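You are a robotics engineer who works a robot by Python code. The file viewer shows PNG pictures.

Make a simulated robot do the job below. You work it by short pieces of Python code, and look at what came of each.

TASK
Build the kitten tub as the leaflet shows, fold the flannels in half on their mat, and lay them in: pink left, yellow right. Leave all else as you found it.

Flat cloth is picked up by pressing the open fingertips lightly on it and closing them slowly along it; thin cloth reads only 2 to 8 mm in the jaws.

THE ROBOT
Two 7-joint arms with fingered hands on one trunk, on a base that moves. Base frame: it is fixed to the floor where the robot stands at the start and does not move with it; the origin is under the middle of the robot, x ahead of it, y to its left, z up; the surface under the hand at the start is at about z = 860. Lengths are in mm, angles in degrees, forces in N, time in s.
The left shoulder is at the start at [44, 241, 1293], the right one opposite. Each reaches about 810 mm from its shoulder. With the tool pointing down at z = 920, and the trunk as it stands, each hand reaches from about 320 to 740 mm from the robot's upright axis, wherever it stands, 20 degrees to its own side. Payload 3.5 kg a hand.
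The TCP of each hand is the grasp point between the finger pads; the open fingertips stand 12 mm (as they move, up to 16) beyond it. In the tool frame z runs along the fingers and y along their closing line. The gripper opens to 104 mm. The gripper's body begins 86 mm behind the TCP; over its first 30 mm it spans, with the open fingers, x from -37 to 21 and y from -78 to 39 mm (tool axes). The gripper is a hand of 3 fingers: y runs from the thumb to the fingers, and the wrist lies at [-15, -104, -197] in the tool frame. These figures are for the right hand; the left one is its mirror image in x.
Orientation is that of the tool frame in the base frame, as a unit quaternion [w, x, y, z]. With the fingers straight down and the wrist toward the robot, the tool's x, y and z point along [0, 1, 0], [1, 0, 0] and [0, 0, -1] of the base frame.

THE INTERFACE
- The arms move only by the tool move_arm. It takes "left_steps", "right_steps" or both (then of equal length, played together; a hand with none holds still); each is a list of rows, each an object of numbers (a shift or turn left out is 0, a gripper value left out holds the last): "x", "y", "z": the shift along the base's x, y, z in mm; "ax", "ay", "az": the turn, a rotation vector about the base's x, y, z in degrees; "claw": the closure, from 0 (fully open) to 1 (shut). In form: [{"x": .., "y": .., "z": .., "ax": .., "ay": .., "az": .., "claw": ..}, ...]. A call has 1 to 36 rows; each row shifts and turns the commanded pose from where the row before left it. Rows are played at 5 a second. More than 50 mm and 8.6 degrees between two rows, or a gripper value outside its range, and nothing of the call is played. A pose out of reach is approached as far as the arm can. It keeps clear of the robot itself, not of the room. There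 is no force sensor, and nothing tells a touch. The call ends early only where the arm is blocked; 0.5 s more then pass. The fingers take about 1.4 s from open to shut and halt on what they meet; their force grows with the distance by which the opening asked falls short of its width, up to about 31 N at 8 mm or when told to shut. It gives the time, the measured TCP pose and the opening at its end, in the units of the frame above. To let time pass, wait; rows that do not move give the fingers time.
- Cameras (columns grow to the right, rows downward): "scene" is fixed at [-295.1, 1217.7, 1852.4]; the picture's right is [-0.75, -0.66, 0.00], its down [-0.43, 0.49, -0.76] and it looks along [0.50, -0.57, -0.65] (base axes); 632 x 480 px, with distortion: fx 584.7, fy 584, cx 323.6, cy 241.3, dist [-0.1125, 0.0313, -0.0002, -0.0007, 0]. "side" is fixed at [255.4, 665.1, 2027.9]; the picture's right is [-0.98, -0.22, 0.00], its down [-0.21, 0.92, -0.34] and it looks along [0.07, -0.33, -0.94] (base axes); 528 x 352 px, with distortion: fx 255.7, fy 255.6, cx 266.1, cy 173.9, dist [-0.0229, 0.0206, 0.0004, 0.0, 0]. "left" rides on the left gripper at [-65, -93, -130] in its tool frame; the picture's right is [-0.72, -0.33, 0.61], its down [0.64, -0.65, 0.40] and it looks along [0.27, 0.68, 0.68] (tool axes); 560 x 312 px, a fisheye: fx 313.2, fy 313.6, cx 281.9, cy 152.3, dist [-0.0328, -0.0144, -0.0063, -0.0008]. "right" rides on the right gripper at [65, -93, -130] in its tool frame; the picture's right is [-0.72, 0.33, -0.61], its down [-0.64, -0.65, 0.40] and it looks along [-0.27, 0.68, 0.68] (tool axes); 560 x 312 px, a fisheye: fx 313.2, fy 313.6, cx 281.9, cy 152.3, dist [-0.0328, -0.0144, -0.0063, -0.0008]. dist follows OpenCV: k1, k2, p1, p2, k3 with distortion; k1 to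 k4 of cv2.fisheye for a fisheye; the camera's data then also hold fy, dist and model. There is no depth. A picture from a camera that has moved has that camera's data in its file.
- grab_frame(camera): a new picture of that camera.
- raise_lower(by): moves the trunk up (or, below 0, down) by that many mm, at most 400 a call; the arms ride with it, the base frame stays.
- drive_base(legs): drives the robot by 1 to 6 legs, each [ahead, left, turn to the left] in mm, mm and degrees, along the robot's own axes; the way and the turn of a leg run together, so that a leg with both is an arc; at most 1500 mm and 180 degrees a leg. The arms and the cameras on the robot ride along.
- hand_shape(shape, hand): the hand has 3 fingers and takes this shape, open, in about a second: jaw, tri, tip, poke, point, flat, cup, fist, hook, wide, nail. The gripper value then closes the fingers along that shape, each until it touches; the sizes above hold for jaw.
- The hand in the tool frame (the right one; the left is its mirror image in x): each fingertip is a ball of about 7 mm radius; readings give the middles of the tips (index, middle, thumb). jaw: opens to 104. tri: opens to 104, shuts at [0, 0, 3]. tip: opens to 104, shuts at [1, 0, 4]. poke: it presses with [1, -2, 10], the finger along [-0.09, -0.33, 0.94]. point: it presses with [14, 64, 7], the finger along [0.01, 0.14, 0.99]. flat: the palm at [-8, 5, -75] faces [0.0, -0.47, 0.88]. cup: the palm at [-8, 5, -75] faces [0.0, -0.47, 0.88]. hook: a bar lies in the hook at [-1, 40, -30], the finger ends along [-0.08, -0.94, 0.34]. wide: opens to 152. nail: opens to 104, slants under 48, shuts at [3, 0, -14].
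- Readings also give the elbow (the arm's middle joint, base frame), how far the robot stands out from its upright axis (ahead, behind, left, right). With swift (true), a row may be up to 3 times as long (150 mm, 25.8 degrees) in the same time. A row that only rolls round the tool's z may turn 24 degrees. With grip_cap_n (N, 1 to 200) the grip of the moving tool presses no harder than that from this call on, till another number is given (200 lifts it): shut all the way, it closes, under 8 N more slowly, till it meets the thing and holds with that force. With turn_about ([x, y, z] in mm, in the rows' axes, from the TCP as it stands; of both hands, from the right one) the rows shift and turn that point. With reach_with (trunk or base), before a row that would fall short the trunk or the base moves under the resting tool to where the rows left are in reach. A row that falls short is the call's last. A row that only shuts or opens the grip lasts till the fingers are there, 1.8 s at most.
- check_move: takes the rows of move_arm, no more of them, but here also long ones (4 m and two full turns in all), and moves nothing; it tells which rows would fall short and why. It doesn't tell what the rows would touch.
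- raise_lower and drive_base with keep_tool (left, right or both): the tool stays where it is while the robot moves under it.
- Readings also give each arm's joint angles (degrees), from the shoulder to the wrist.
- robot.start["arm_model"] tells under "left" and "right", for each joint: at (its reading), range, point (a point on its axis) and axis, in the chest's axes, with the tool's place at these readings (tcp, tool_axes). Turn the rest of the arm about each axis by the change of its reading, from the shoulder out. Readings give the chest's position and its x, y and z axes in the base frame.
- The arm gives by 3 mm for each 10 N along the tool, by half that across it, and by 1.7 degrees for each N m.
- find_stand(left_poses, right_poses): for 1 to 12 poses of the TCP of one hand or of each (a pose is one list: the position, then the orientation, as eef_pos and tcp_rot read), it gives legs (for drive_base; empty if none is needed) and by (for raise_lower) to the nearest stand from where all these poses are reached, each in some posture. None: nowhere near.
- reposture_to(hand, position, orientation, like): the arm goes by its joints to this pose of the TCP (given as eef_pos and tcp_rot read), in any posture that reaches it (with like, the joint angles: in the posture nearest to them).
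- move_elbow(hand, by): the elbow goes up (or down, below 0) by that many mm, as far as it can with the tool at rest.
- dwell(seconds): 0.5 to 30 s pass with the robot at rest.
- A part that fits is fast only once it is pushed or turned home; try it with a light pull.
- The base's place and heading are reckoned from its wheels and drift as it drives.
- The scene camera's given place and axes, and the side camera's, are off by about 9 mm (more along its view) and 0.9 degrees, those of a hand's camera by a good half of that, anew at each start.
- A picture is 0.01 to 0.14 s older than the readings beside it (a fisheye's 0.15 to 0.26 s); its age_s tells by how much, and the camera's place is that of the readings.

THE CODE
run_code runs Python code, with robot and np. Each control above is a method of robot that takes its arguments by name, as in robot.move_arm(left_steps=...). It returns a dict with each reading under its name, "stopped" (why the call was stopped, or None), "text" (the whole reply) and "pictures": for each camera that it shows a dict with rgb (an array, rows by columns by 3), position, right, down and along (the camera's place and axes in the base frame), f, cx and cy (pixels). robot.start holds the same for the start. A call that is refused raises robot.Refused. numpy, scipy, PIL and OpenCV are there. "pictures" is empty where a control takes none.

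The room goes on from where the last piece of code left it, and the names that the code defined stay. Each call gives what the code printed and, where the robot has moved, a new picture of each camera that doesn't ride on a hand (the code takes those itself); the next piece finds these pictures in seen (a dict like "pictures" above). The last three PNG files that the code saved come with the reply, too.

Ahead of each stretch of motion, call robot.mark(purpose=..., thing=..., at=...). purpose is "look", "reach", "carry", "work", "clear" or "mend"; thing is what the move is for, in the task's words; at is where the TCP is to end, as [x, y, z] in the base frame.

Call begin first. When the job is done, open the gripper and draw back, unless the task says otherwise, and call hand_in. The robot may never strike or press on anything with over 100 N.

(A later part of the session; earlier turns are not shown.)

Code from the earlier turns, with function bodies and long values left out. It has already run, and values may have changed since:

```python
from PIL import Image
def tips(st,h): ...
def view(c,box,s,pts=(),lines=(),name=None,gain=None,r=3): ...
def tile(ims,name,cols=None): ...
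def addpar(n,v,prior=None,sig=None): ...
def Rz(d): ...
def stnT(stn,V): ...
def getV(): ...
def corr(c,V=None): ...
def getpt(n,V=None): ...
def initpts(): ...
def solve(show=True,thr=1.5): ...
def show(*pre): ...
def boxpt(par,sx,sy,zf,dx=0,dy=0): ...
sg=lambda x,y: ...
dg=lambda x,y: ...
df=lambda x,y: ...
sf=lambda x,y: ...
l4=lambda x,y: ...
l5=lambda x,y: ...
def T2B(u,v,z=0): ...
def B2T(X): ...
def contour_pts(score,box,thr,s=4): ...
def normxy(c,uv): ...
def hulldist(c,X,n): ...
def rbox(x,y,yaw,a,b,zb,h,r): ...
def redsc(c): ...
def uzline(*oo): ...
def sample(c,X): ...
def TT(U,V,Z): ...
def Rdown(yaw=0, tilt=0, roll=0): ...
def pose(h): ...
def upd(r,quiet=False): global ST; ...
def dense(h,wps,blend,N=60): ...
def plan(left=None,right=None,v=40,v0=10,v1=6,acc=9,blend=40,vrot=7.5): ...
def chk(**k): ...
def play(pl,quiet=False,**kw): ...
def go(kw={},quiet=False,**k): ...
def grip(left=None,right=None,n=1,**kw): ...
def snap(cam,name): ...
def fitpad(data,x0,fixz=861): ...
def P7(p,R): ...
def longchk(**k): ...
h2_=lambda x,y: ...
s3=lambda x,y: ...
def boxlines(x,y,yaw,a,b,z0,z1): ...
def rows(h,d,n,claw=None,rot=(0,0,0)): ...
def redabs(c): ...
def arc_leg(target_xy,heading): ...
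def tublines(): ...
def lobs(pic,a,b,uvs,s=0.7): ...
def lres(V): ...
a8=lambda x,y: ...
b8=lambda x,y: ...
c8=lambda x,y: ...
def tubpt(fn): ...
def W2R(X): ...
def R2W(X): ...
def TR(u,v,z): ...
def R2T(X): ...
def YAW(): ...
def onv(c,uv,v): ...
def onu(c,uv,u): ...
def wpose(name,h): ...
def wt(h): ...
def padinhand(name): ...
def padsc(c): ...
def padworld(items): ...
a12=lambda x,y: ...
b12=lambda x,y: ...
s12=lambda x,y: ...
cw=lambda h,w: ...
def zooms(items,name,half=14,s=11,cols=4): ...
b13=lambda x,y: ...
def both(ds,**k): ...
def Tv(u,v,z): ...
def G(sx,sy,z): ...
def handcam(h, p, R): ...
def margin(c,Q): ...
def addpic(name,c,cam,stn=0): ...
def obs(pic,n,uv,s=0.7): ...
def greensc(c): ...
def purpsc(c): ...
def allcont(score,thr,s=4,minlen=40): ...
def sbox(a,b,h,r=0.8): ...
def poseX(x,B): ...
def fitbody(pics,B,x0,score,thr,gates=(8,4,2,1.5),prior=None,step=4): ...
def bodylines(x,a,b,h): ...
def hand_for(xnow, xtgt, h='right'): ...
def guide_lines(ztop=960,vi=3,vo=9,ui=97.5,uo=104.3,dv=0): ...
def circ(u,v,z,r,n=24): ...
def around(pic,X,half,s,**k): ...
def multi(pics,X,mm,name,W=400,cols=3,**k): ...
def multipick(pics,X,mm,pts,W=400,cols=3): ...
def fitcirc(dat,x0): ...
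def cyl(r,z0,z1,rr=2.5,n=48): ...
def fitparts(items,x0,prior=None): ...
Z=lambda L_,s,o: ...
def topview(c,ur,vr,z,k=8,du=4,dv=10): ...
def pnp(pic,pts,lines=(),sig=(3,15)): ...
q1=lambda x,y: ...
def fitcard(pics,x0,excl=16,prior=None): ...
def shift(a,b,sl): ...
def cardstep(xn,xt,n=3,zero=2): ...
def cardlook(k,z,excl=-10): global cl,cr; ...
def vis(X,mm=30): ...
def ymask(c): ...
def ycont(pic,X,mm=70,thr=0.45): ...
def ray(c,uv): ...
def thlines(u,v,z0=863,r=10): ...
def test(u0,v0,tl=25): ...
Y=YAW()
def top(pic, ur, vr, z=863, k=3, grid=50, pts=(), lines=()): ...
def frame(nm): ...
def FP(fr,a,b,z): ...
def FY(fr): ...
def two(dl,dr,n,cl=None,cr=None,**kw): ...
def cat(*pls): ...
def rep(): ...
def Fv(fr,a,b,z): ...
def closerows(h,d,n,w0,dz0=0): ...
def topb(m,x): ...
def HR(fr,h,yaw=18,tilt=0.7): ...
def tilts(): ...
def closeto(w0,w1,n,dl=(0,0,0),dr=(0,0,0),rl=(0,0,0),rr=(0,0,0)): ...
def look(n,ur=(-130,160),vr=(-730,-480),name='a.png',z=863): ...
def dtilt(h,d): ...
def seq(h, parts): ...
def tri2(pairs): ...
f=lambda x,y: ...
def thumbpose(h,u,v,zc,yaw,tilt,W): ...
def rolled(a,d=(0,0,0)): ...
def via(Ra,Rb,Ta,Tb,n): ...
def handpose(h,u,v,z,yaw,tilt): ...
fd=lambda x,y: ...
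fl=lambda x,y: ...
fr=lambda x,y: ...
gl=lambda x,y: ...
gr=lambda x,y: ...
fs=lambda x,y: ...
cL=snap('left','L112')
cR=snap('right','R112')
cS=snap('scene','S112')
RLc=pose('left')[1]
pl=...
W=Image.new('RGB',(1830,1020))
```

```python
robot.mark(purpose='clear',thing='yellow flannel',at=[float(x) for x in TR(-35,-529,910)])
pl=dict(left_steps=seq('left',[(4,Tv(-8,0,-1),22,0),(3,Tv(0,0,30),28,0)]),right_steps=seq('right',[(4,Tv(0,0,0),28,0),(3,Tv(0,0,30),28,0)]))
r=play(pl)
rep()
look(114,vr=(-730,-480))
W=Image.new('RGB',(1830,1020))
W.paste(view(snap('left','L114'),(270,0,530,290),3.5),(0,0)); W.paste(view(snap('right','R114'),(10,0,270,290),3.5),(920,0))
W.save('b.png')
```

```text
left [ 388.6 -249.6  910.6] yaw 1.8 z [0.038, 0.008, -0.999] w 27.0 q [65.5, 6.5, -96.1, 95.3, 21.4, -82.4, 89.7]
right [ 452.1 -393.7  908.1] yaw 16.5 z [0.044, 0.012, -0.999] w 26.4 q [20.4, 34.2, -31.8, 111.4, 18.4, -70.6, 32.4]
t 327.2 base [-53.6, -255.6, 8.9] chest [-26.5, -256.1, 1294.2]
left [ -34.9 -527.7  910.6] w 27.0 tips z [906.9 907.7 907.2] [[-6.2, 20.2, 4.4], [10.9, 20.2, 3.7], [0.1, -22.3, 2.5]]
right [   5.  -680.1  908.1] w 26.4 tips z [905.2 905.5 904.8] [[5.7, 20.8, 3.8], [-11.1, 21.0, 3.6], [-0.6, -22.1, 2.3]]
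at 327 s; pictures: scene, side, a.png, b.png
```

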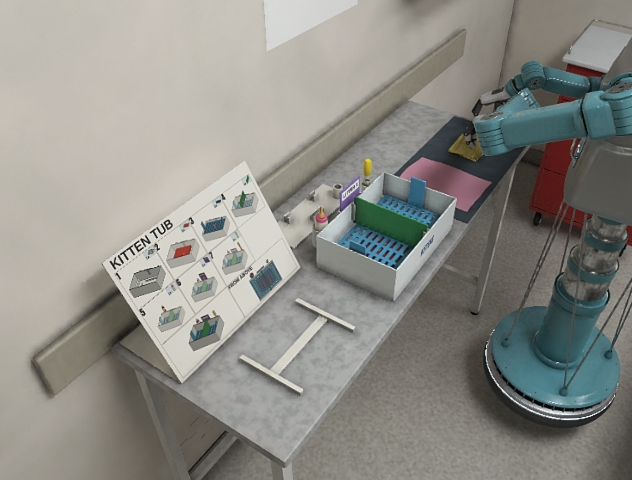

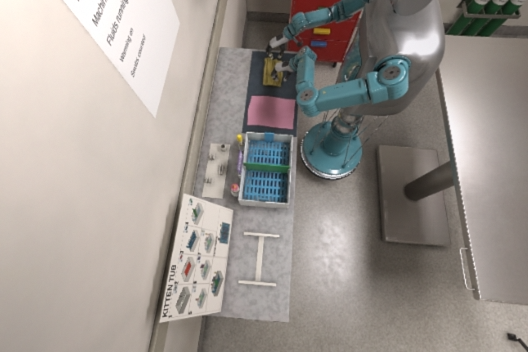

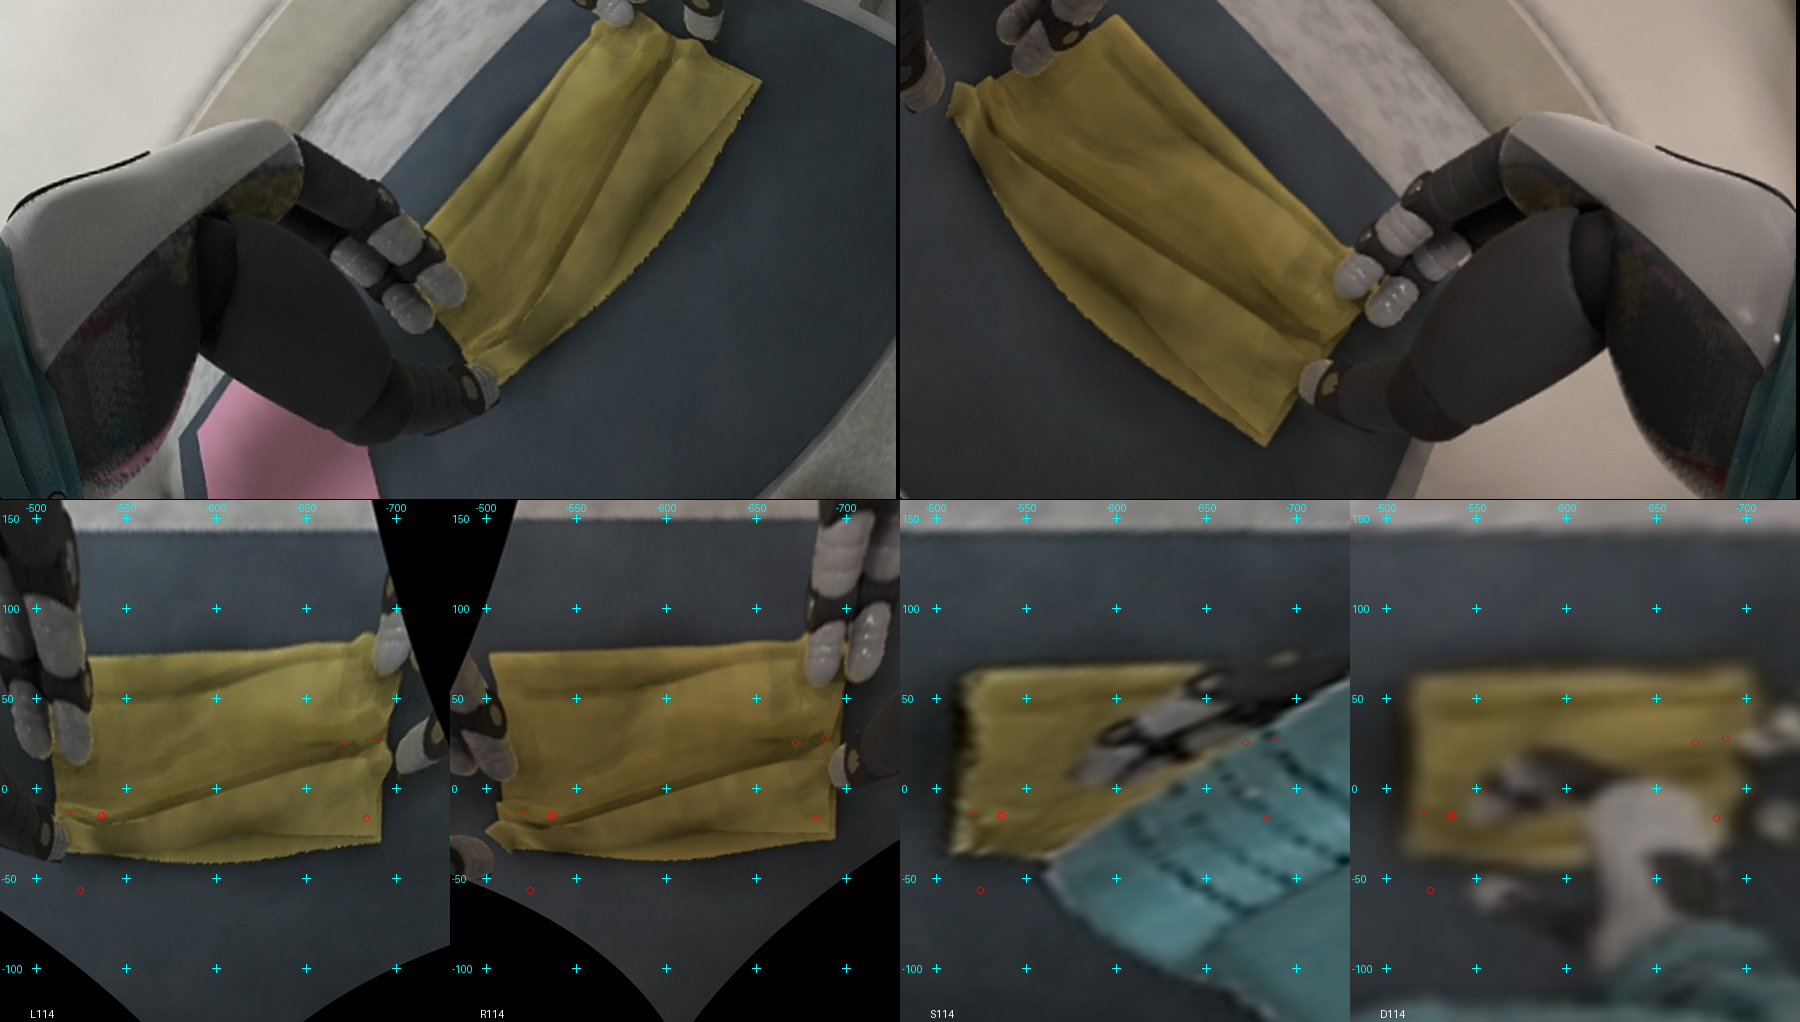

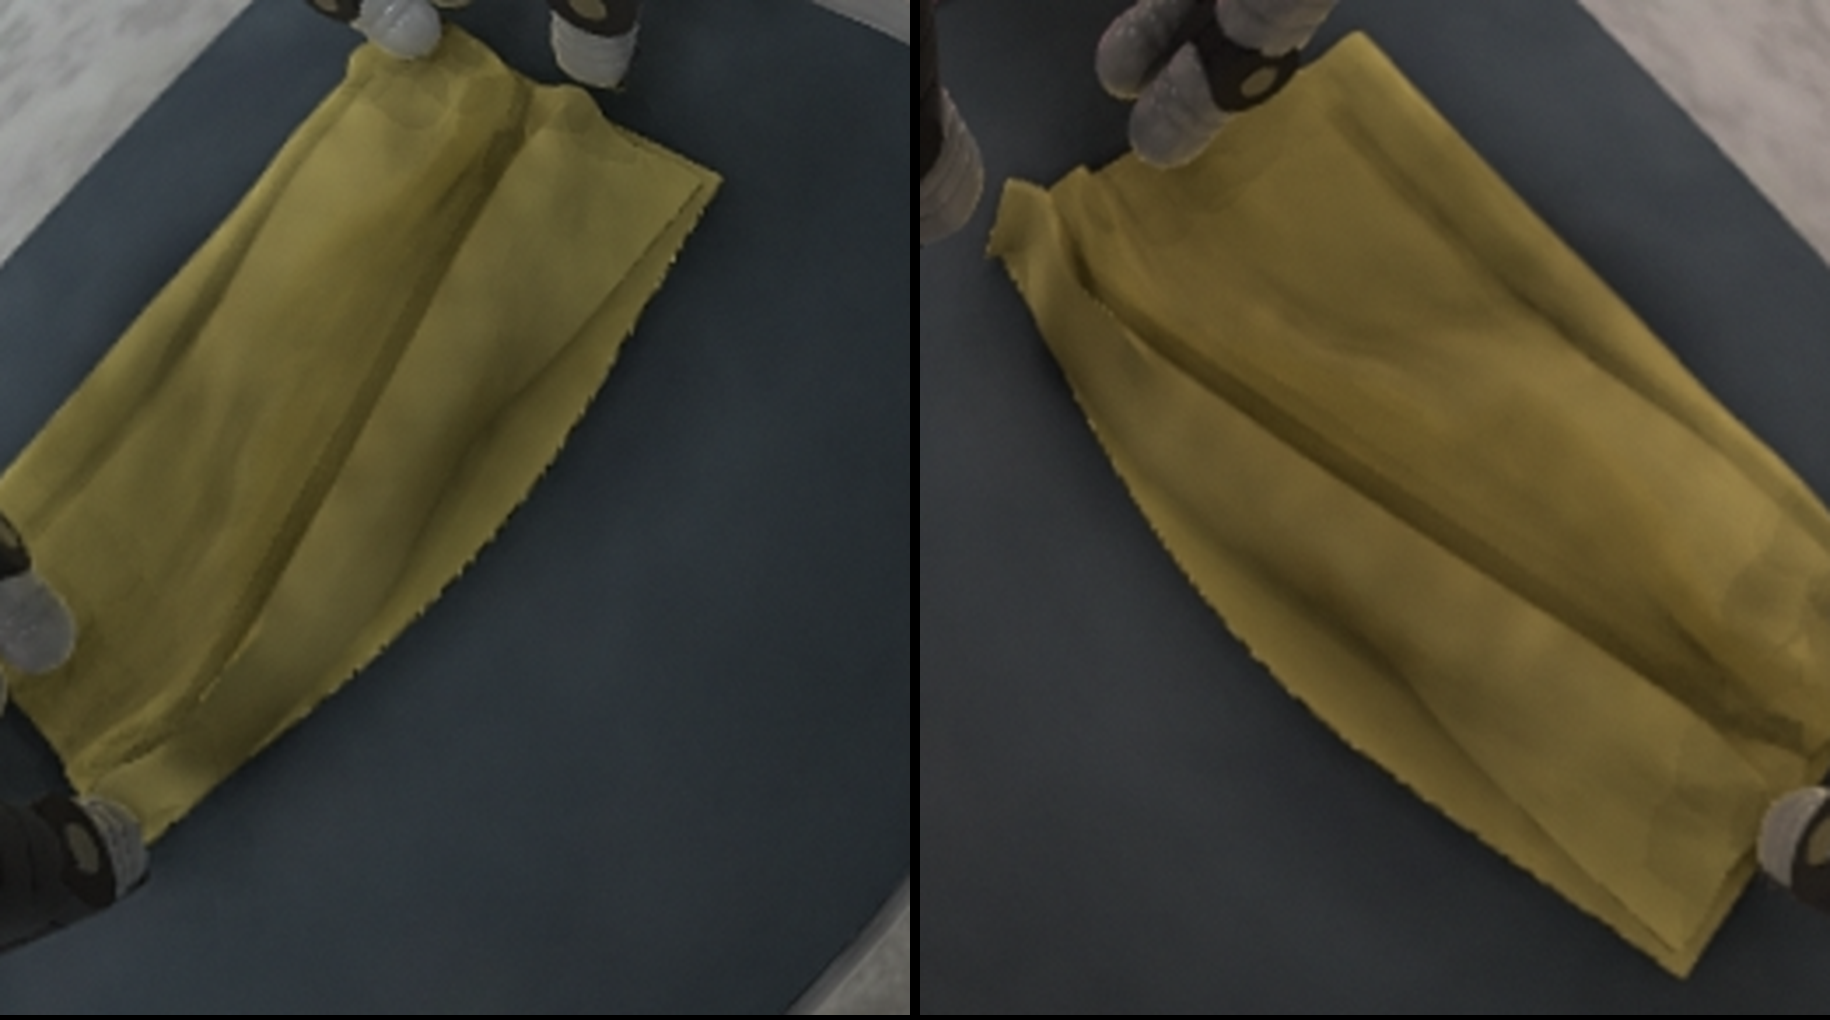

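```python
robot.mark(purpose='reach',thing='pink flannel',at=[float(x) for x in TR(-78,-269,876)])
RL=Rdown(Y-8,2.5); RR=Rdown(Y+6,2.5)
pl=plan(left=[(TR(-55,-400,930),RL,cw('left',36)),(TR(-77,-272,912),RL,cw('left',40)),(TR(-78,-269,892),RL,cw('left',40))],
        right=[(TR(-35,-550,930),RR,cw('right',36)),(TR(-83,-418,912),RR,cw('right',40)),(TR(-85,-414.5,892),RR,cw('right',40))],v=36,v0=10,v1=5,acc=8,blend=40)
print(len(pl['left_steps']))
c=robot.check_move(**pl); print(c['text'][:200])
if c['text'].startswith('every row'):
    r=play(pl); robot.dwell if False else None
    rep()
    look(115,ur=(-150,140),vr=(-470,-220))
```

```text
12
every row is in reach
left fingertips at the last pose, as now bent (base frame): [[325.0, -8.0, 889.0], [325.0, 9.0, 889.0], [282.0, -3.0, 888.0]]
right fingertips at the last pose, as now bent (base
left [304.4  -2.  891.3] yaw 1.3 z [0.044, -0.004, -0.999] w 39.6 q [63.4, 56.8, -103.0, 126.1, 9.5, -63.0, 88.0]
right [ 321.3 -144.4  892. ] yaw 14.9 z [0.042, 0.016, -0.999] w 39.4 q [21.5, -1.1, -59.6, 101.7, -17.0, -87.8, 52.7]
t 330.1 base [-53.6, -255.6, 8.9] chest [-26.4, -256.2, 1293.9]
left [ -78.9 -269.9  891.3] w 39.6 tips z [888.8 889.9 886.8] [[-5.7, 26.8, 3.7], [10.7, 27.1, 2.5], [0.0, -27.5, 3.3]]
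right [ -84.7 -413.2  892. ] w 39.4 tips z [889.  889.3 887.9] [[6.5, 26.3, 4.2], [-10.3, 27.4, 3.9], [0.1, -27.9, 2.9]]
at 330 s; pictures: scene, side, a.png
```

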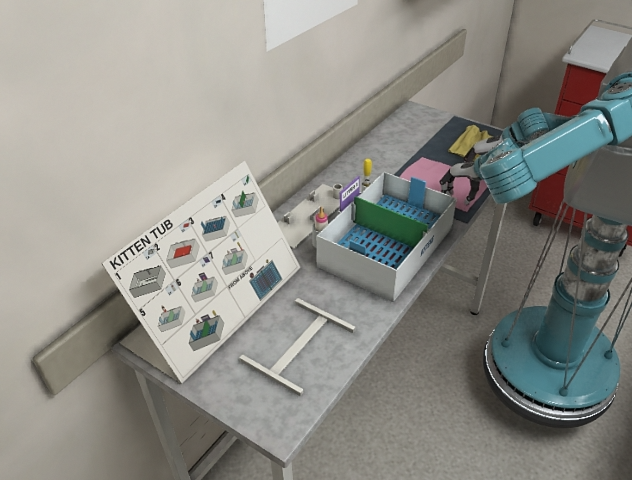

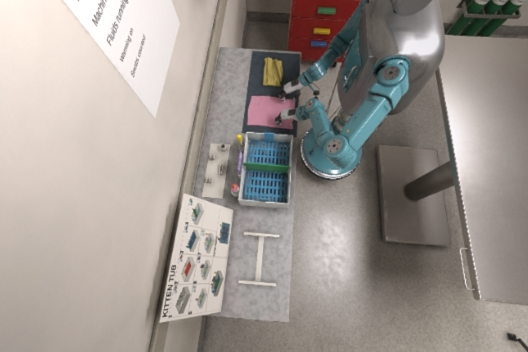

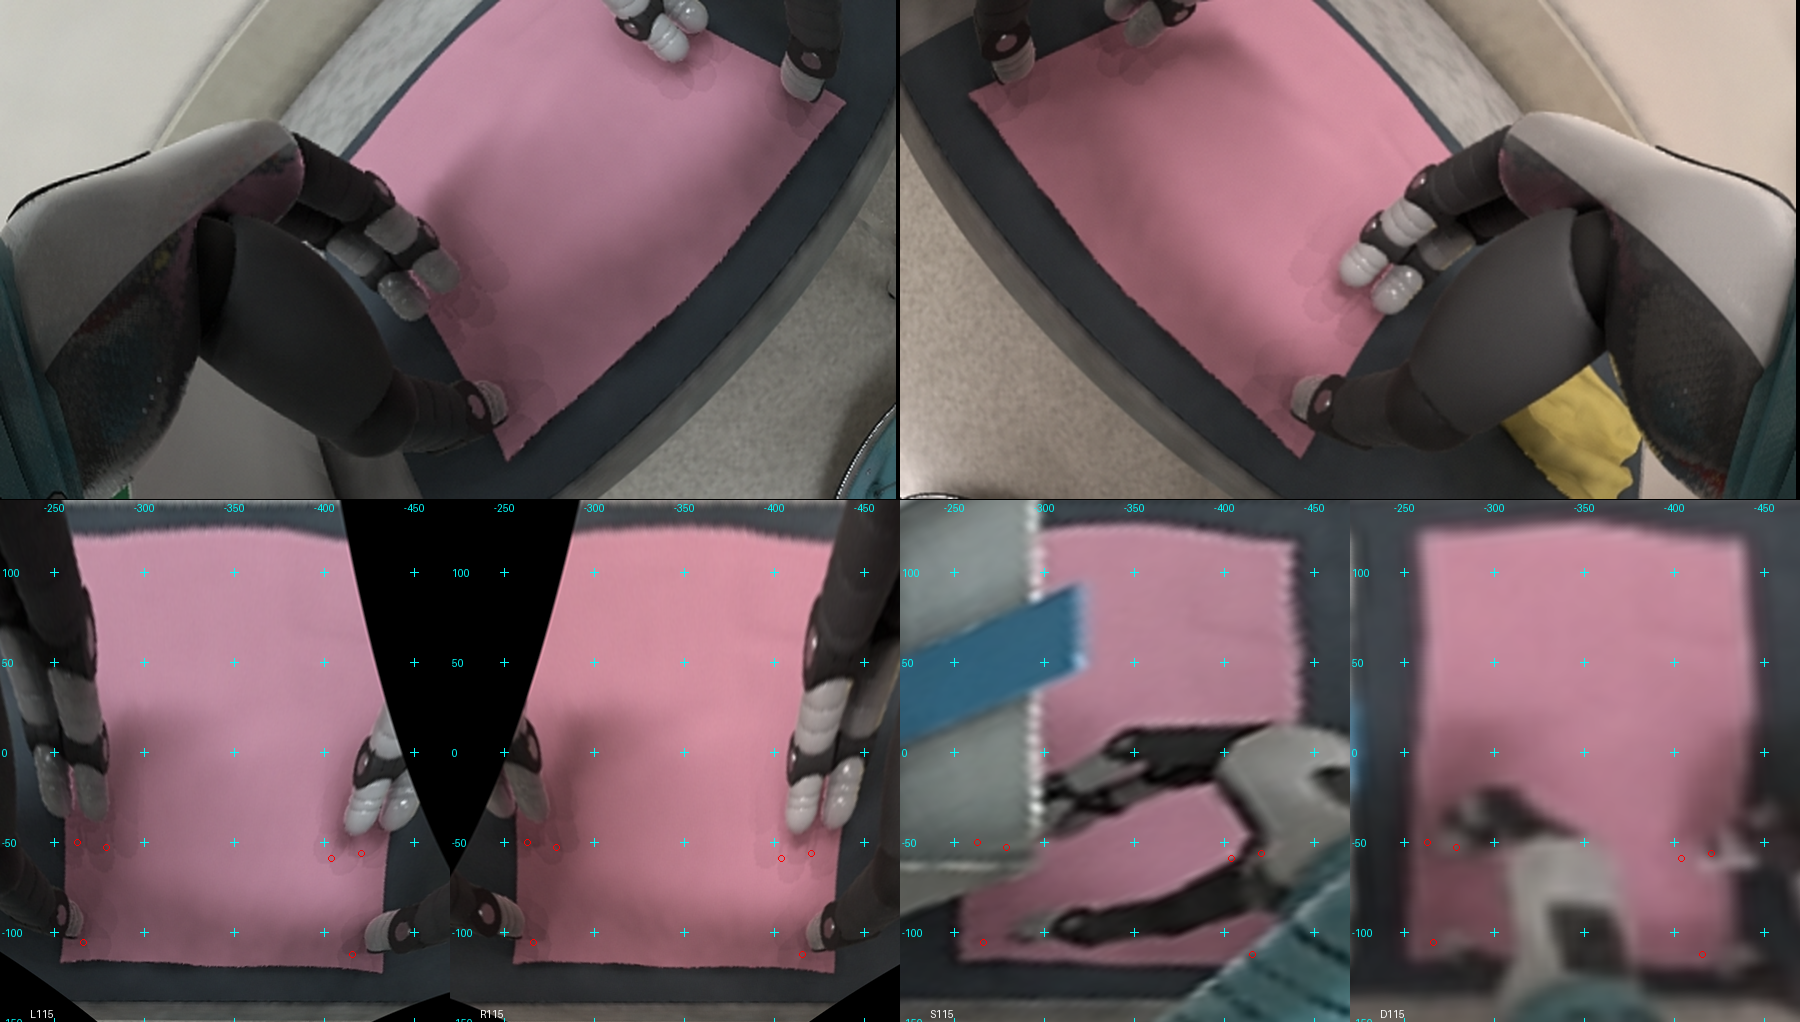

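```python
pl=dict(left_steps=seq('left',[(2,Tv(0,-0.5,-13),40,0),(2,Tv(0,0,-4.6),40,0)]),right_steps=seq('right',[(2,Tv(0,-2,-13),40,0),(2,Tv(0,0,-5),40,0)]))
r=play(pl,grip_cap_n=20)
rep()
pl=dict(left_steps=seq('left',[(8,Tv(14,-1,0),6,0),(3,Tv(3,0,1.5),0,0)]),right_steps=seq('right',[(8,Tv(14,0,0),6,0),(3,Tv(3,0,1.5),0,0)]))
r=play(pl,grip_cap_n=20)
rep()
look(116,ur=(-150,140),vr=(-470,-220))
```

```text
left [304.8  -2.3 876.7] yaw 1.3 z [0.042, -0.002, -0.999] w 39.6 q [61.4, 55.7, -103.1, 123.5, 7.6, -61.6, 88.7]
right [ 321.3 -146.5  876.1] yaw 14.8 z [0.038, 0.014, -0.999] w 39.9 q [20.7, -0.6, -59.7, 99.6, -17.4, -85.0, 53.5]
t 331.5 base [-53.6, -255.6, 8.9] chest [-27.0, -256.5, 1294.0]
left [ -78.5 -270.3  876.7] w 39.6 tips z [874.2 875.3 872.9] [[-5.7, 26.8, 3.7], [10.7, 27.1, 2.5], [0.9, -27.7, 2.6]]
right [ -85.  -415.3  876.1] w 39.9 tips z [873.  873.3 872.1] [[6.5, 26.3, 4.2], [-10.3, 27.4, 3.9], [0.1, -27.9, 2.9]]
left [321.1  -0.2 875.7] yaw 1.4 z [0.045, -0.002, -0.999] w 7.0 q [64.0, 54.4, -104.3, 120.8, 9.5, -59.8, 88.7]
right [ 337.7 -143.5  874.2] yaw 14.8 z [0.043, 0.013, -0.999] w 2.6 q [22.4, -1.3, -58.4, 96.9, -16.2, -83.5, 52.8]
t 334.2 base [-53.6, -255.6, 8.9] chest [-25.9, -257.0, 1293.6]
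left [ -62.1 -270.8  875.7] w 7.0 tips z [873.6 874.7 874. ] [[-7.6, 8.9, 2.5], [10.2, 5.0, 1.2], [-1.5, -6.2, 1.4]]
right [ -68.4 -414.9  874.2] w 2.6 tips z [872.4 872.9 875.3] [[7.3, 1.6, 1.9], [-10.9, 4.9, 1.5], [-1.3, 0.9, -1.1]]
at 335 s; pictures: scene, side, a.png
```

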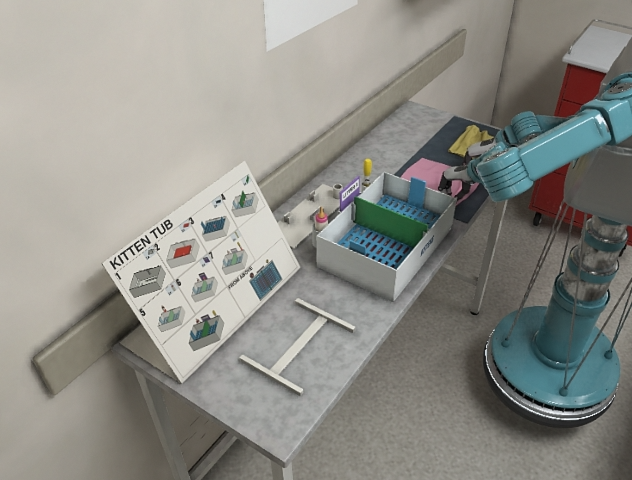

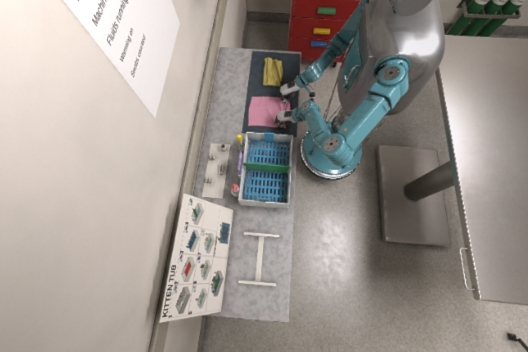

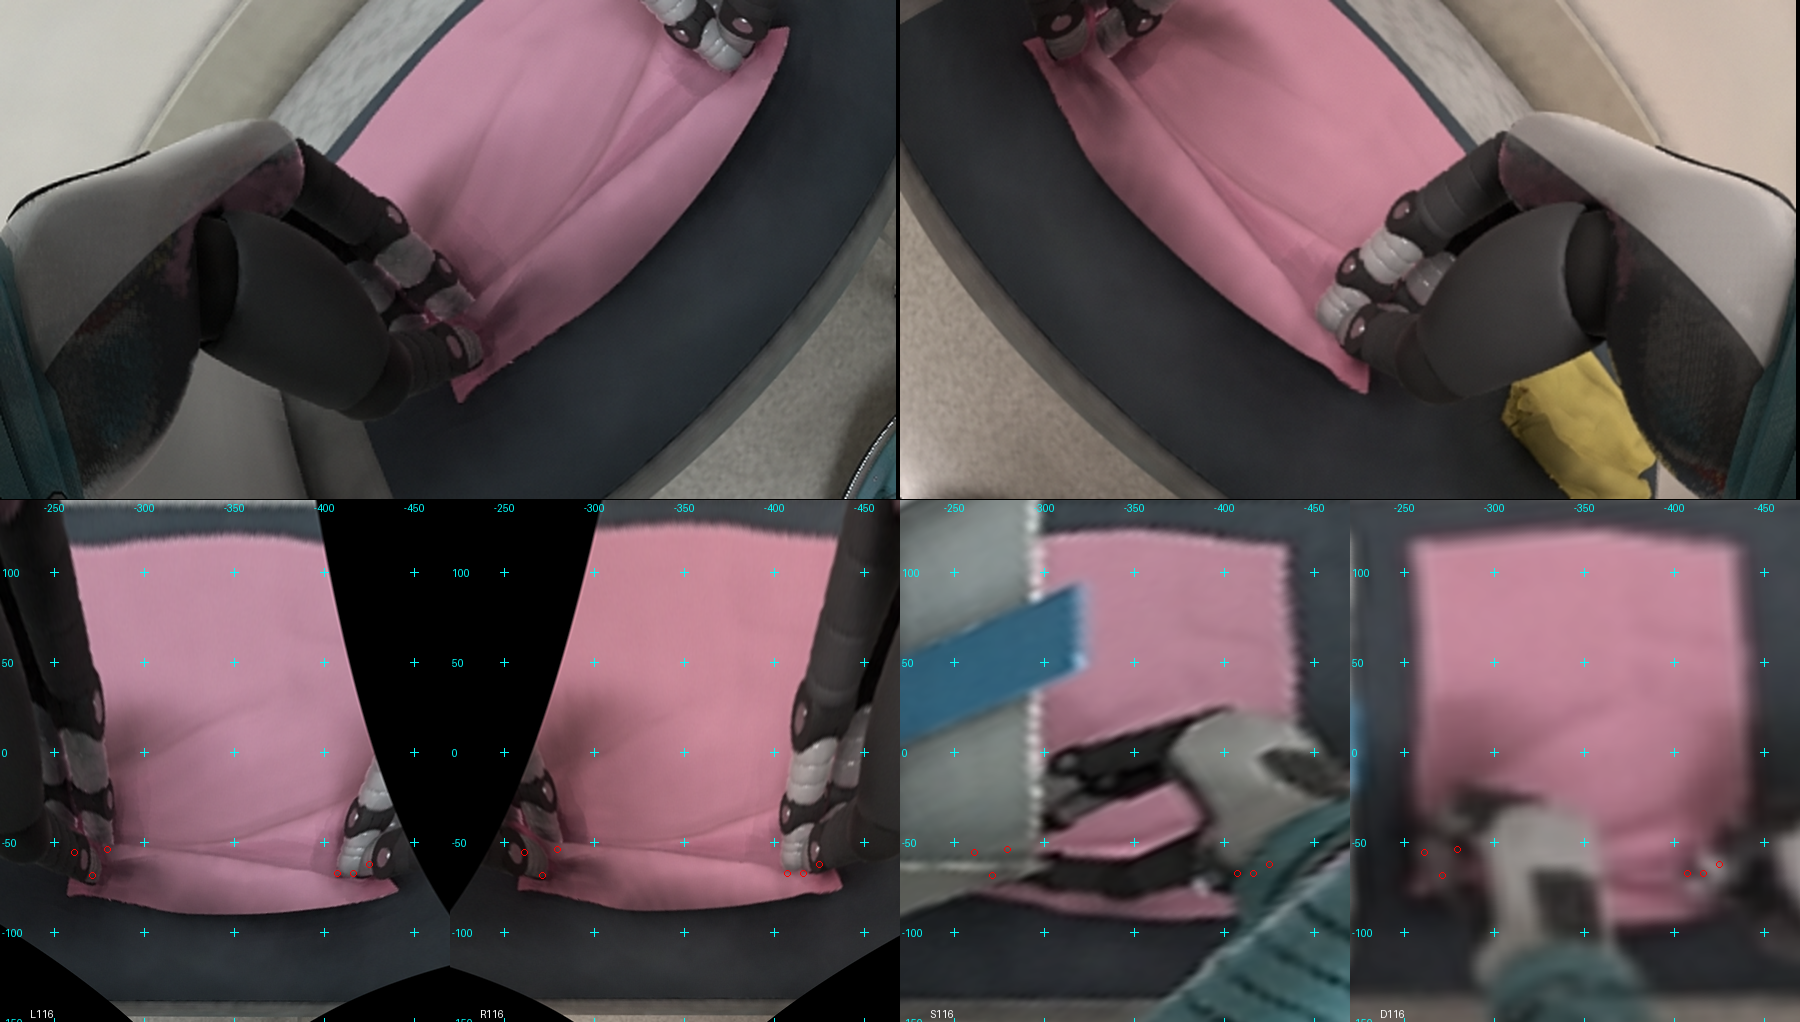

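```python
cL=snap('left','L117'); cR=snap('right','R117'); cS=snap('scene','S117')
W=Image.new('RGB',(1830,900))
W.paste(view(cL,(390,0,500,110),8),(0,0)); W.paste(view(cR,(215,145,325,255),8),(920,0))
W.save('b.png')
```

```text
at 335 s; pictures: b.png
```

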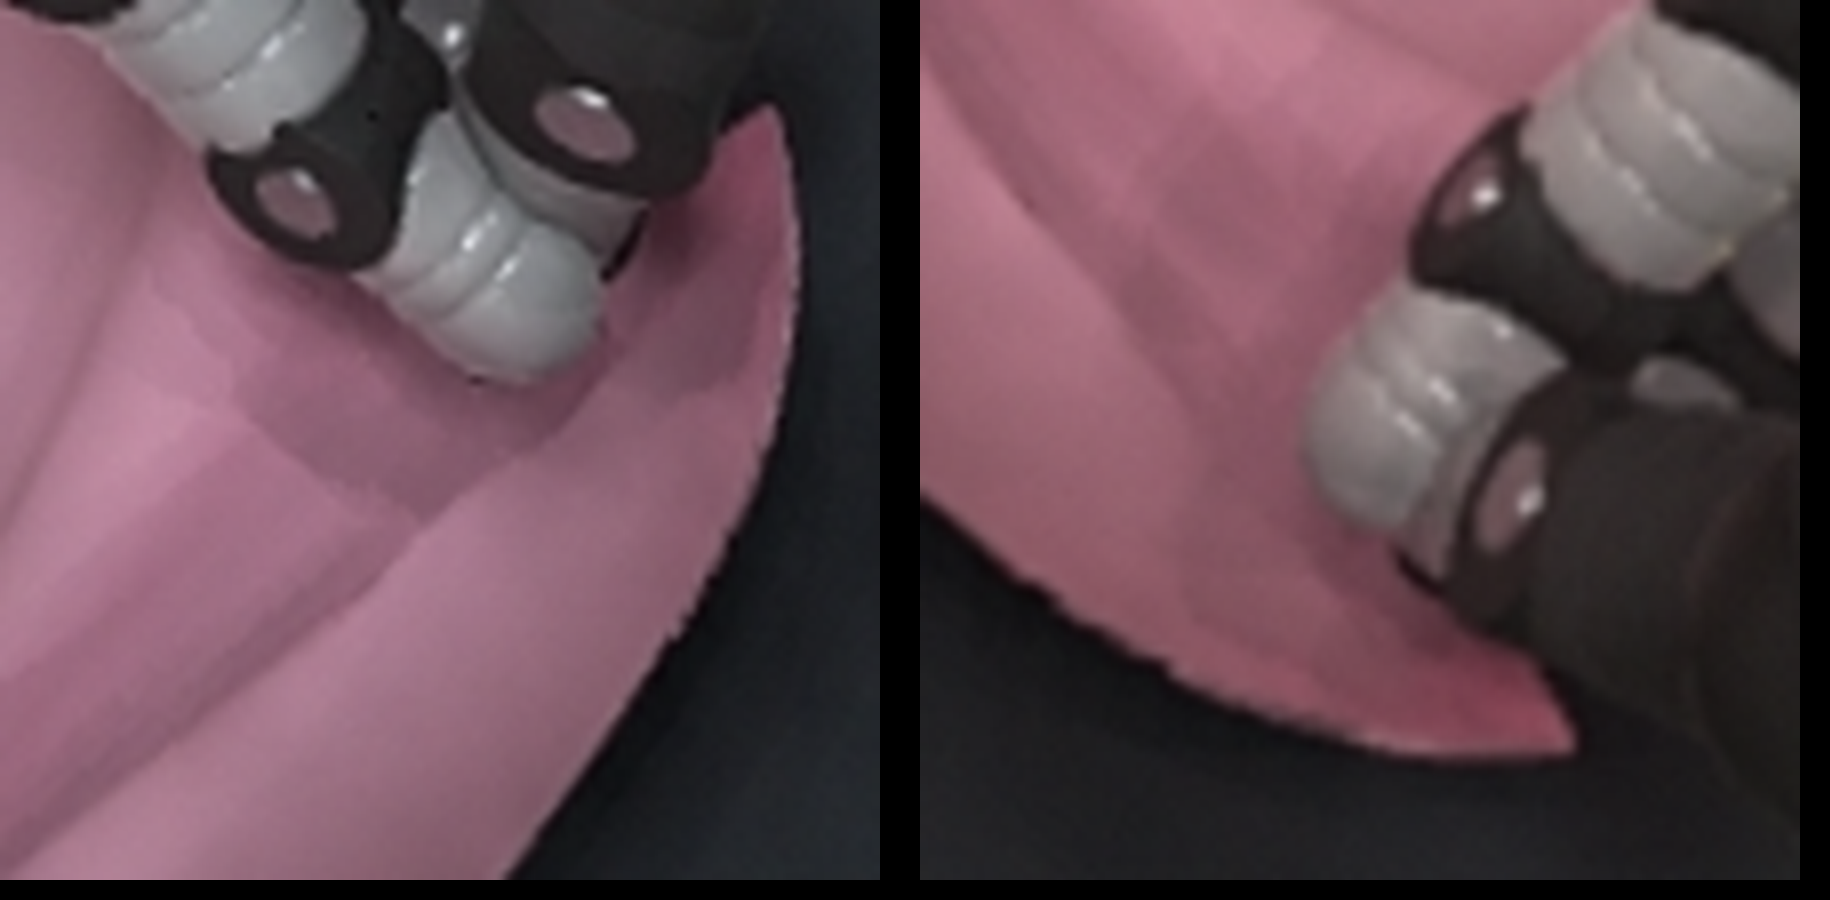

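```python
robot.mark(purpose='mend',thing='pink flannel',at=[float(x) for x in TR(-41,-415,876)])
pl=dict(right_steps=seq('right',[(2,Tv(-2,0,20),4,0),(4,Tv(29,0,8),40,0)]))
r=play(pl)
rep()
look(118,ur=(-150,140),vr=(-470,-220))
cL=snap('left','L118'); cR=snap('right','R118')
W=Image.new('RGB',(1830,900))
W.paste(view(cL,(350,0,500,150),6),(0,0)); W.paste(view(cR,(170,130,320,280),6),(920,0))
W.save('b.png')
```

```text
left [321.   -0.2 875.8] yaw 1.4 z [0.045, -0.002, -0.999] w 4.0 q [64.0, 54.4, -104.3, 120.8, 9.5, -59.7, 88.7]
right [ 363.2 -139.   904.1] yaw 14.8 z [0.043, 0.013, -0.999] w 38.7 q [29.2, -1.4, -58.1, 96.1, -10.5, -86.5, 52.7]
t 336.7 base [-53.6, -255.6, 8.9] chest [-26.1, -257.0, 1293.9]
left [ -62.2 -270.8  875.8] w 4.0 tips z [871.9 874.9 874.8] [[-0.8, 7.7, 4.3], [10.0, 2.5, 1.0], [-0.3, -6.7, 0.7]]
right [ -42.5 -414.5  904.1] w 38.7 tips z [901.5 901.7 900.1] [[5.7, 27.0, 3.8], [-10.4, 26.6, 3.6], [-0.4, -28.5, 2.7]]
at 337 s; pictures: scene, side, a.png, b.png
```

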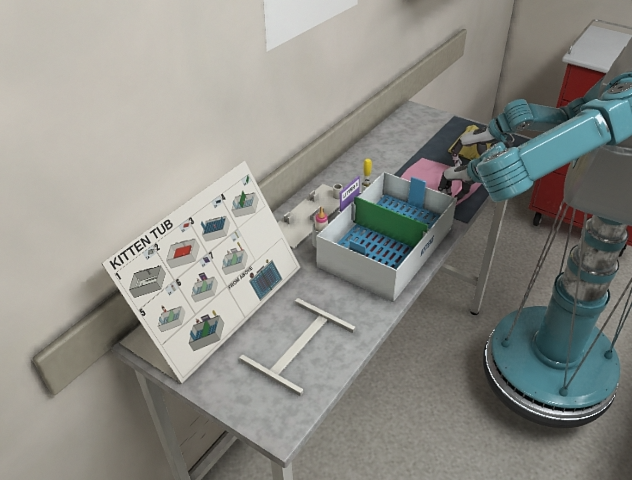

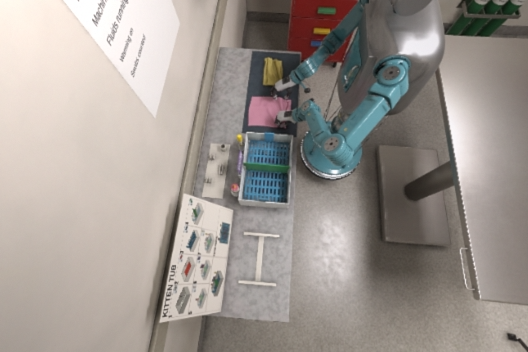

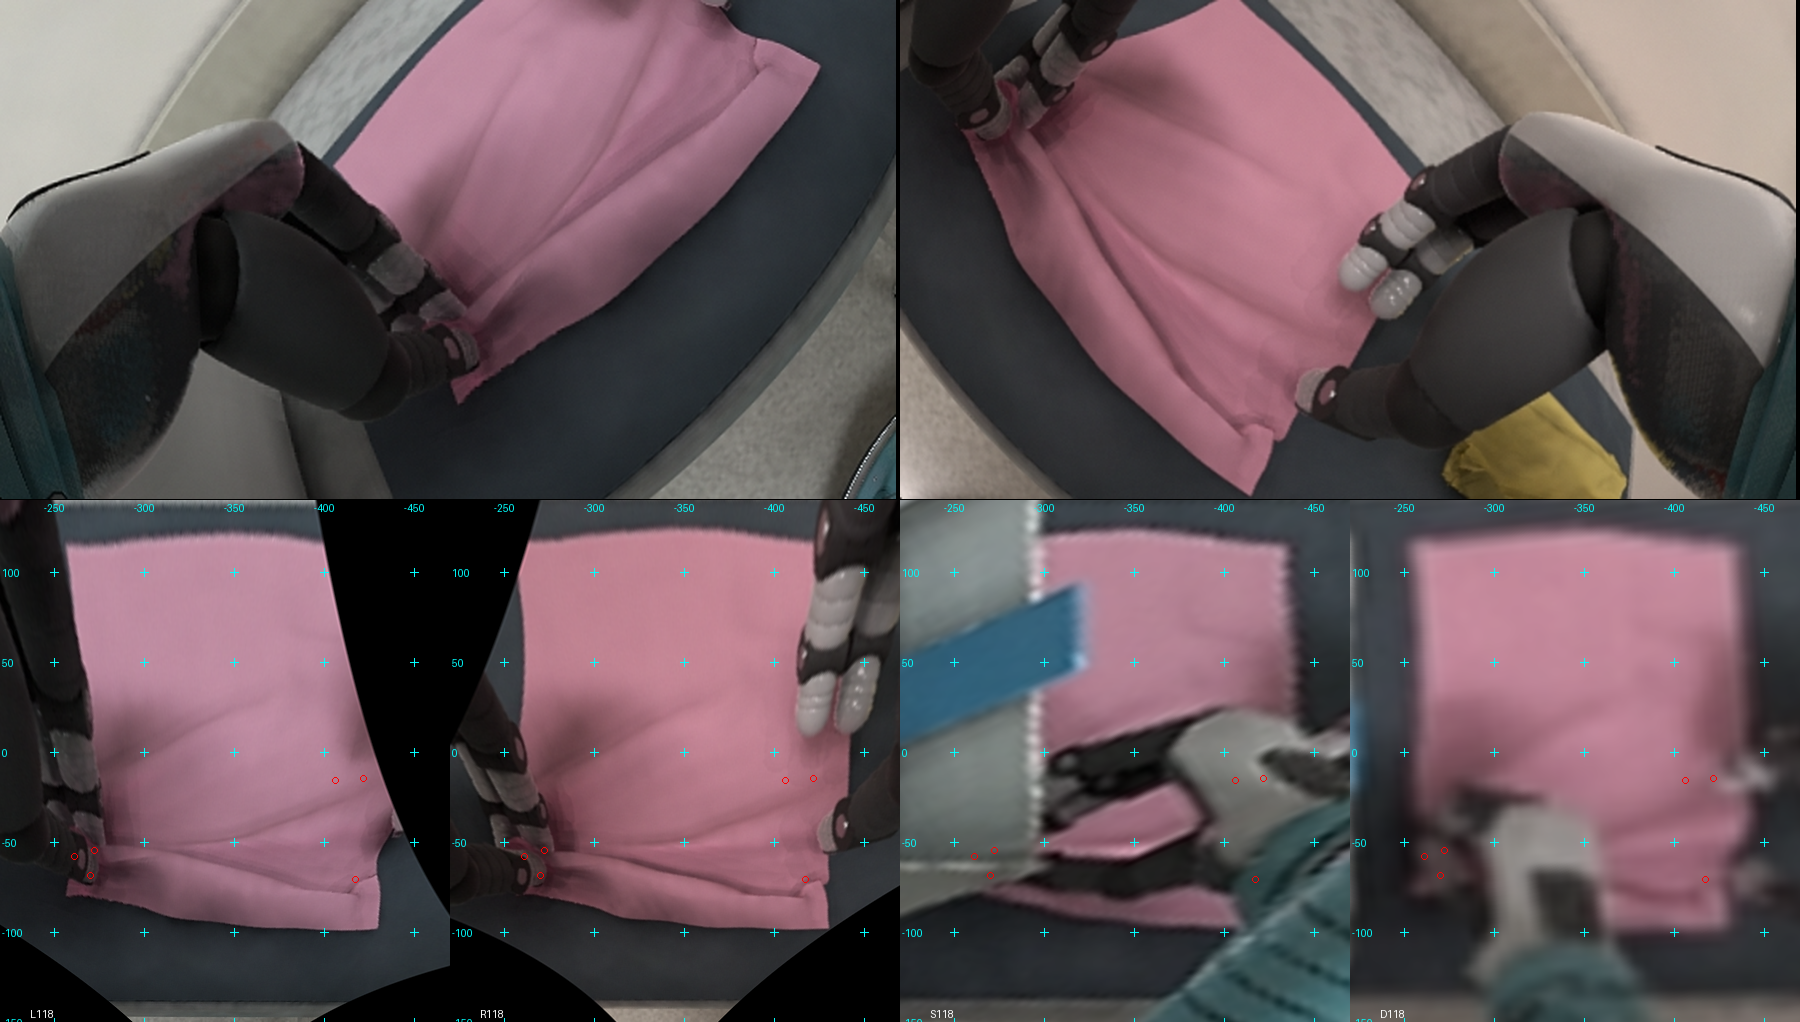

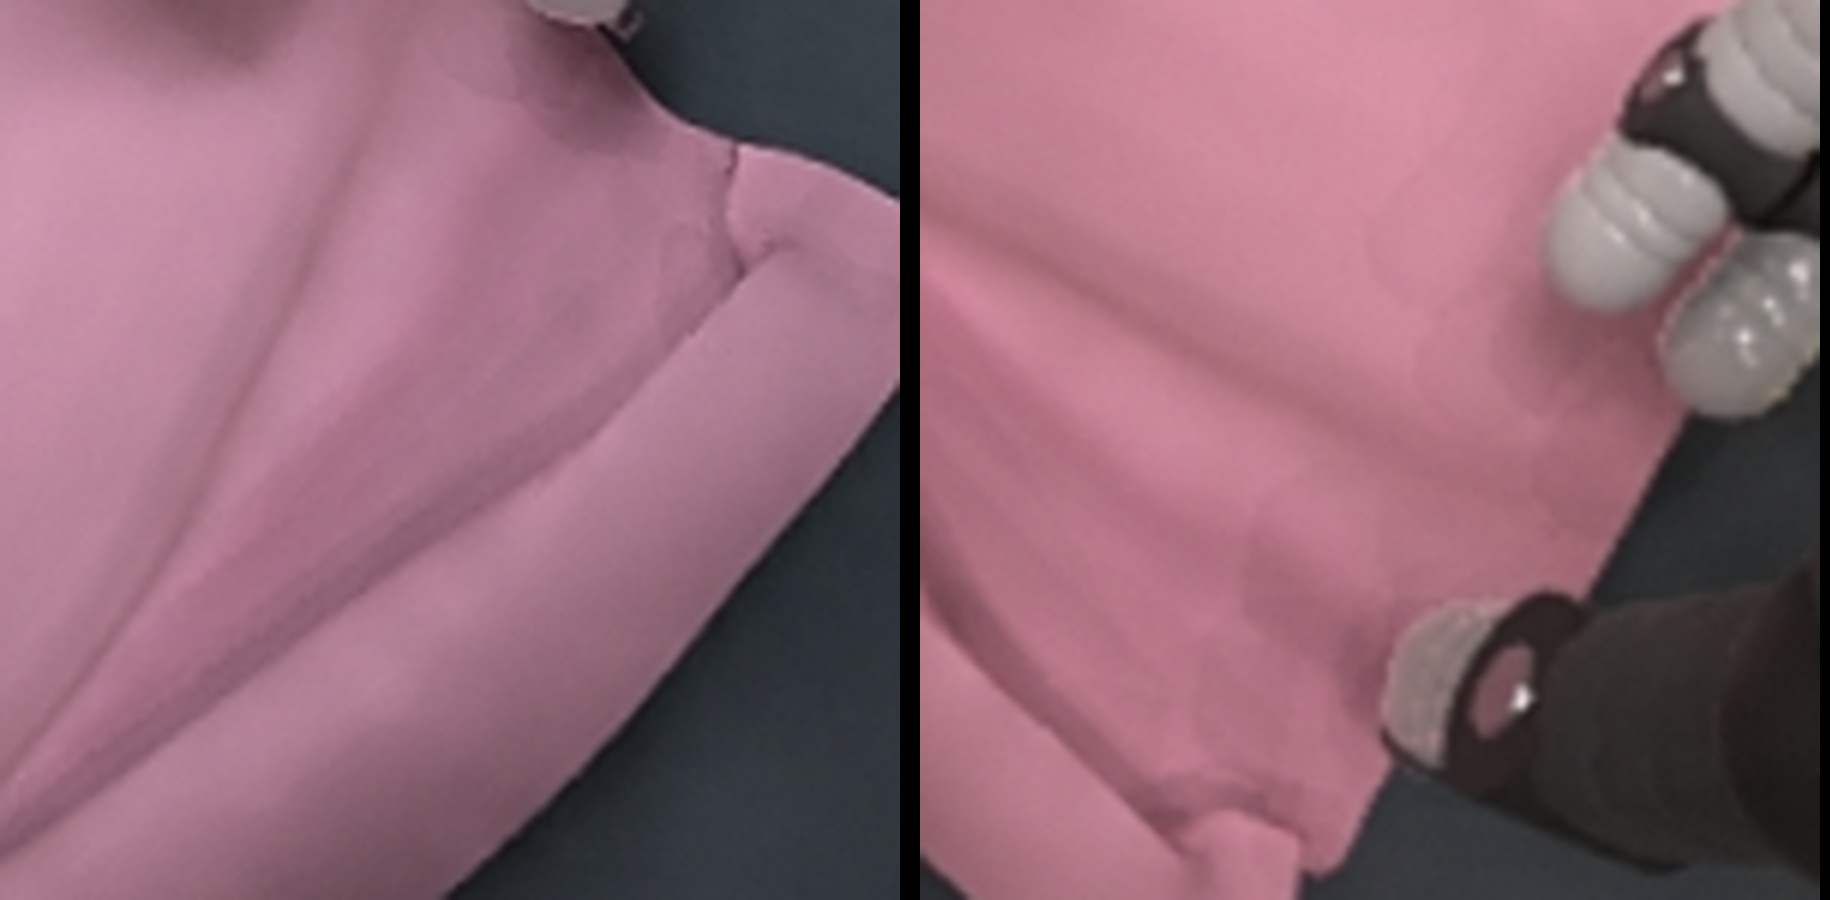

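```python
robot.mark(purpose='mend',thing='pink flannel',at=[float(x) for x in TR(-68,-413.5,876)])
pl=dict(right_steps=seq('right',[(3,Tv(-25.5,1,-10),28,0),(2,Tv(0,0,-14),28,0),(2,Tv(0,0,-5),28,0)]))
r=play(pl,grip_cap_n=20)
rep()
cL=snap('left','L119'); cR=snap('right','R119')
W=Image.new('RGB',(1830,1810))
W.paste(view(cL,(380,0,530,150),6),(0,0)); W.paste(view(cR,(170,130,320,280),6),(920,0))
pl=dict(right_steps=seq('right',[(6,Tv(10,0,0),6,0),(3,Tv(3,0,1.5),0,0)]))
r=play(pl,grip_cap_n=20)
rep()
cL=snap('left','L120'); cR=snap('right','R120')
W.paste(view(cL,(380,0,530,150),6),(0,910)); W.paste(view(cR,(170,130,320,280),6),(920,910))
W.save('b.png')
```

```text
left [321.   -0.2 875.8] yaw 1.4 z [0.045, -0.002, -0.999] w 4.0 q [63.9, 54.4, -104.3, 120.7, 9.5, -59.7, 88.7]
right [ 338.7 -141.7  876.8] yaw 14.8 z [0.043, 0.013, -0.999] w 27.7 q [25.5, 0.3, -61.5, 96.6, -13.4, -84.2, 56.2]
t 338.2 base [-53.5, -255.6, 8.9] chest [-26.1, -257.1, 1294.1]
left [ -62.2 -270.8  875.8] w 4.0 tips z [871.9 874.9 874.8] [[-0.8, 7.7, 4.3], [10.0, 2.5, 1.0], [-0.3, -6.7, 0.7]]
right [ -67.1 -413.3  876.8] w 27.7 tips z [873.8 873.  872.1] [[6.1, 21.5, 4.0], [-10.8, 20.7, 4.7], [0.3, -22.8, 3.7]]
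left [321.1  -0.2 875.7] yaw 1.4 z [0.045, -0.002, -0.999] w 4.0 q [64.0, 54.4, -104.3, 120.7, 9.5, -59.7, 88.7]
right [ 351.  -141.6  876.3] yaw 14.8 z [0.041, 0.011, -0.999] w 4.2 q [26.8, -0.3, -60.3, 94.3, -12.4, -83.0, 55.4]
t 340.3 base [-53.6, -255.6, 8.9] chest [-25.9, -257.0, 1294.0]
left [ -62.1 -270.8  875.7] w 4.0 tips z [871.8 874.8 874.7] [[-0.8, 7.7, 4.3], [10.0, 2.5, 1.0], [-0.3, -6.7, 0.7]]
right [ -54.9 -415.1  876.3] w 4.2 tips z [874.5 874.  878.9] [[7.0, 4.5, 2.0], [-10.7, 4.1, 2.5], [-0.5, 1.8, -2.5]]
at 340 s; pictures: scene, side, b.png
```

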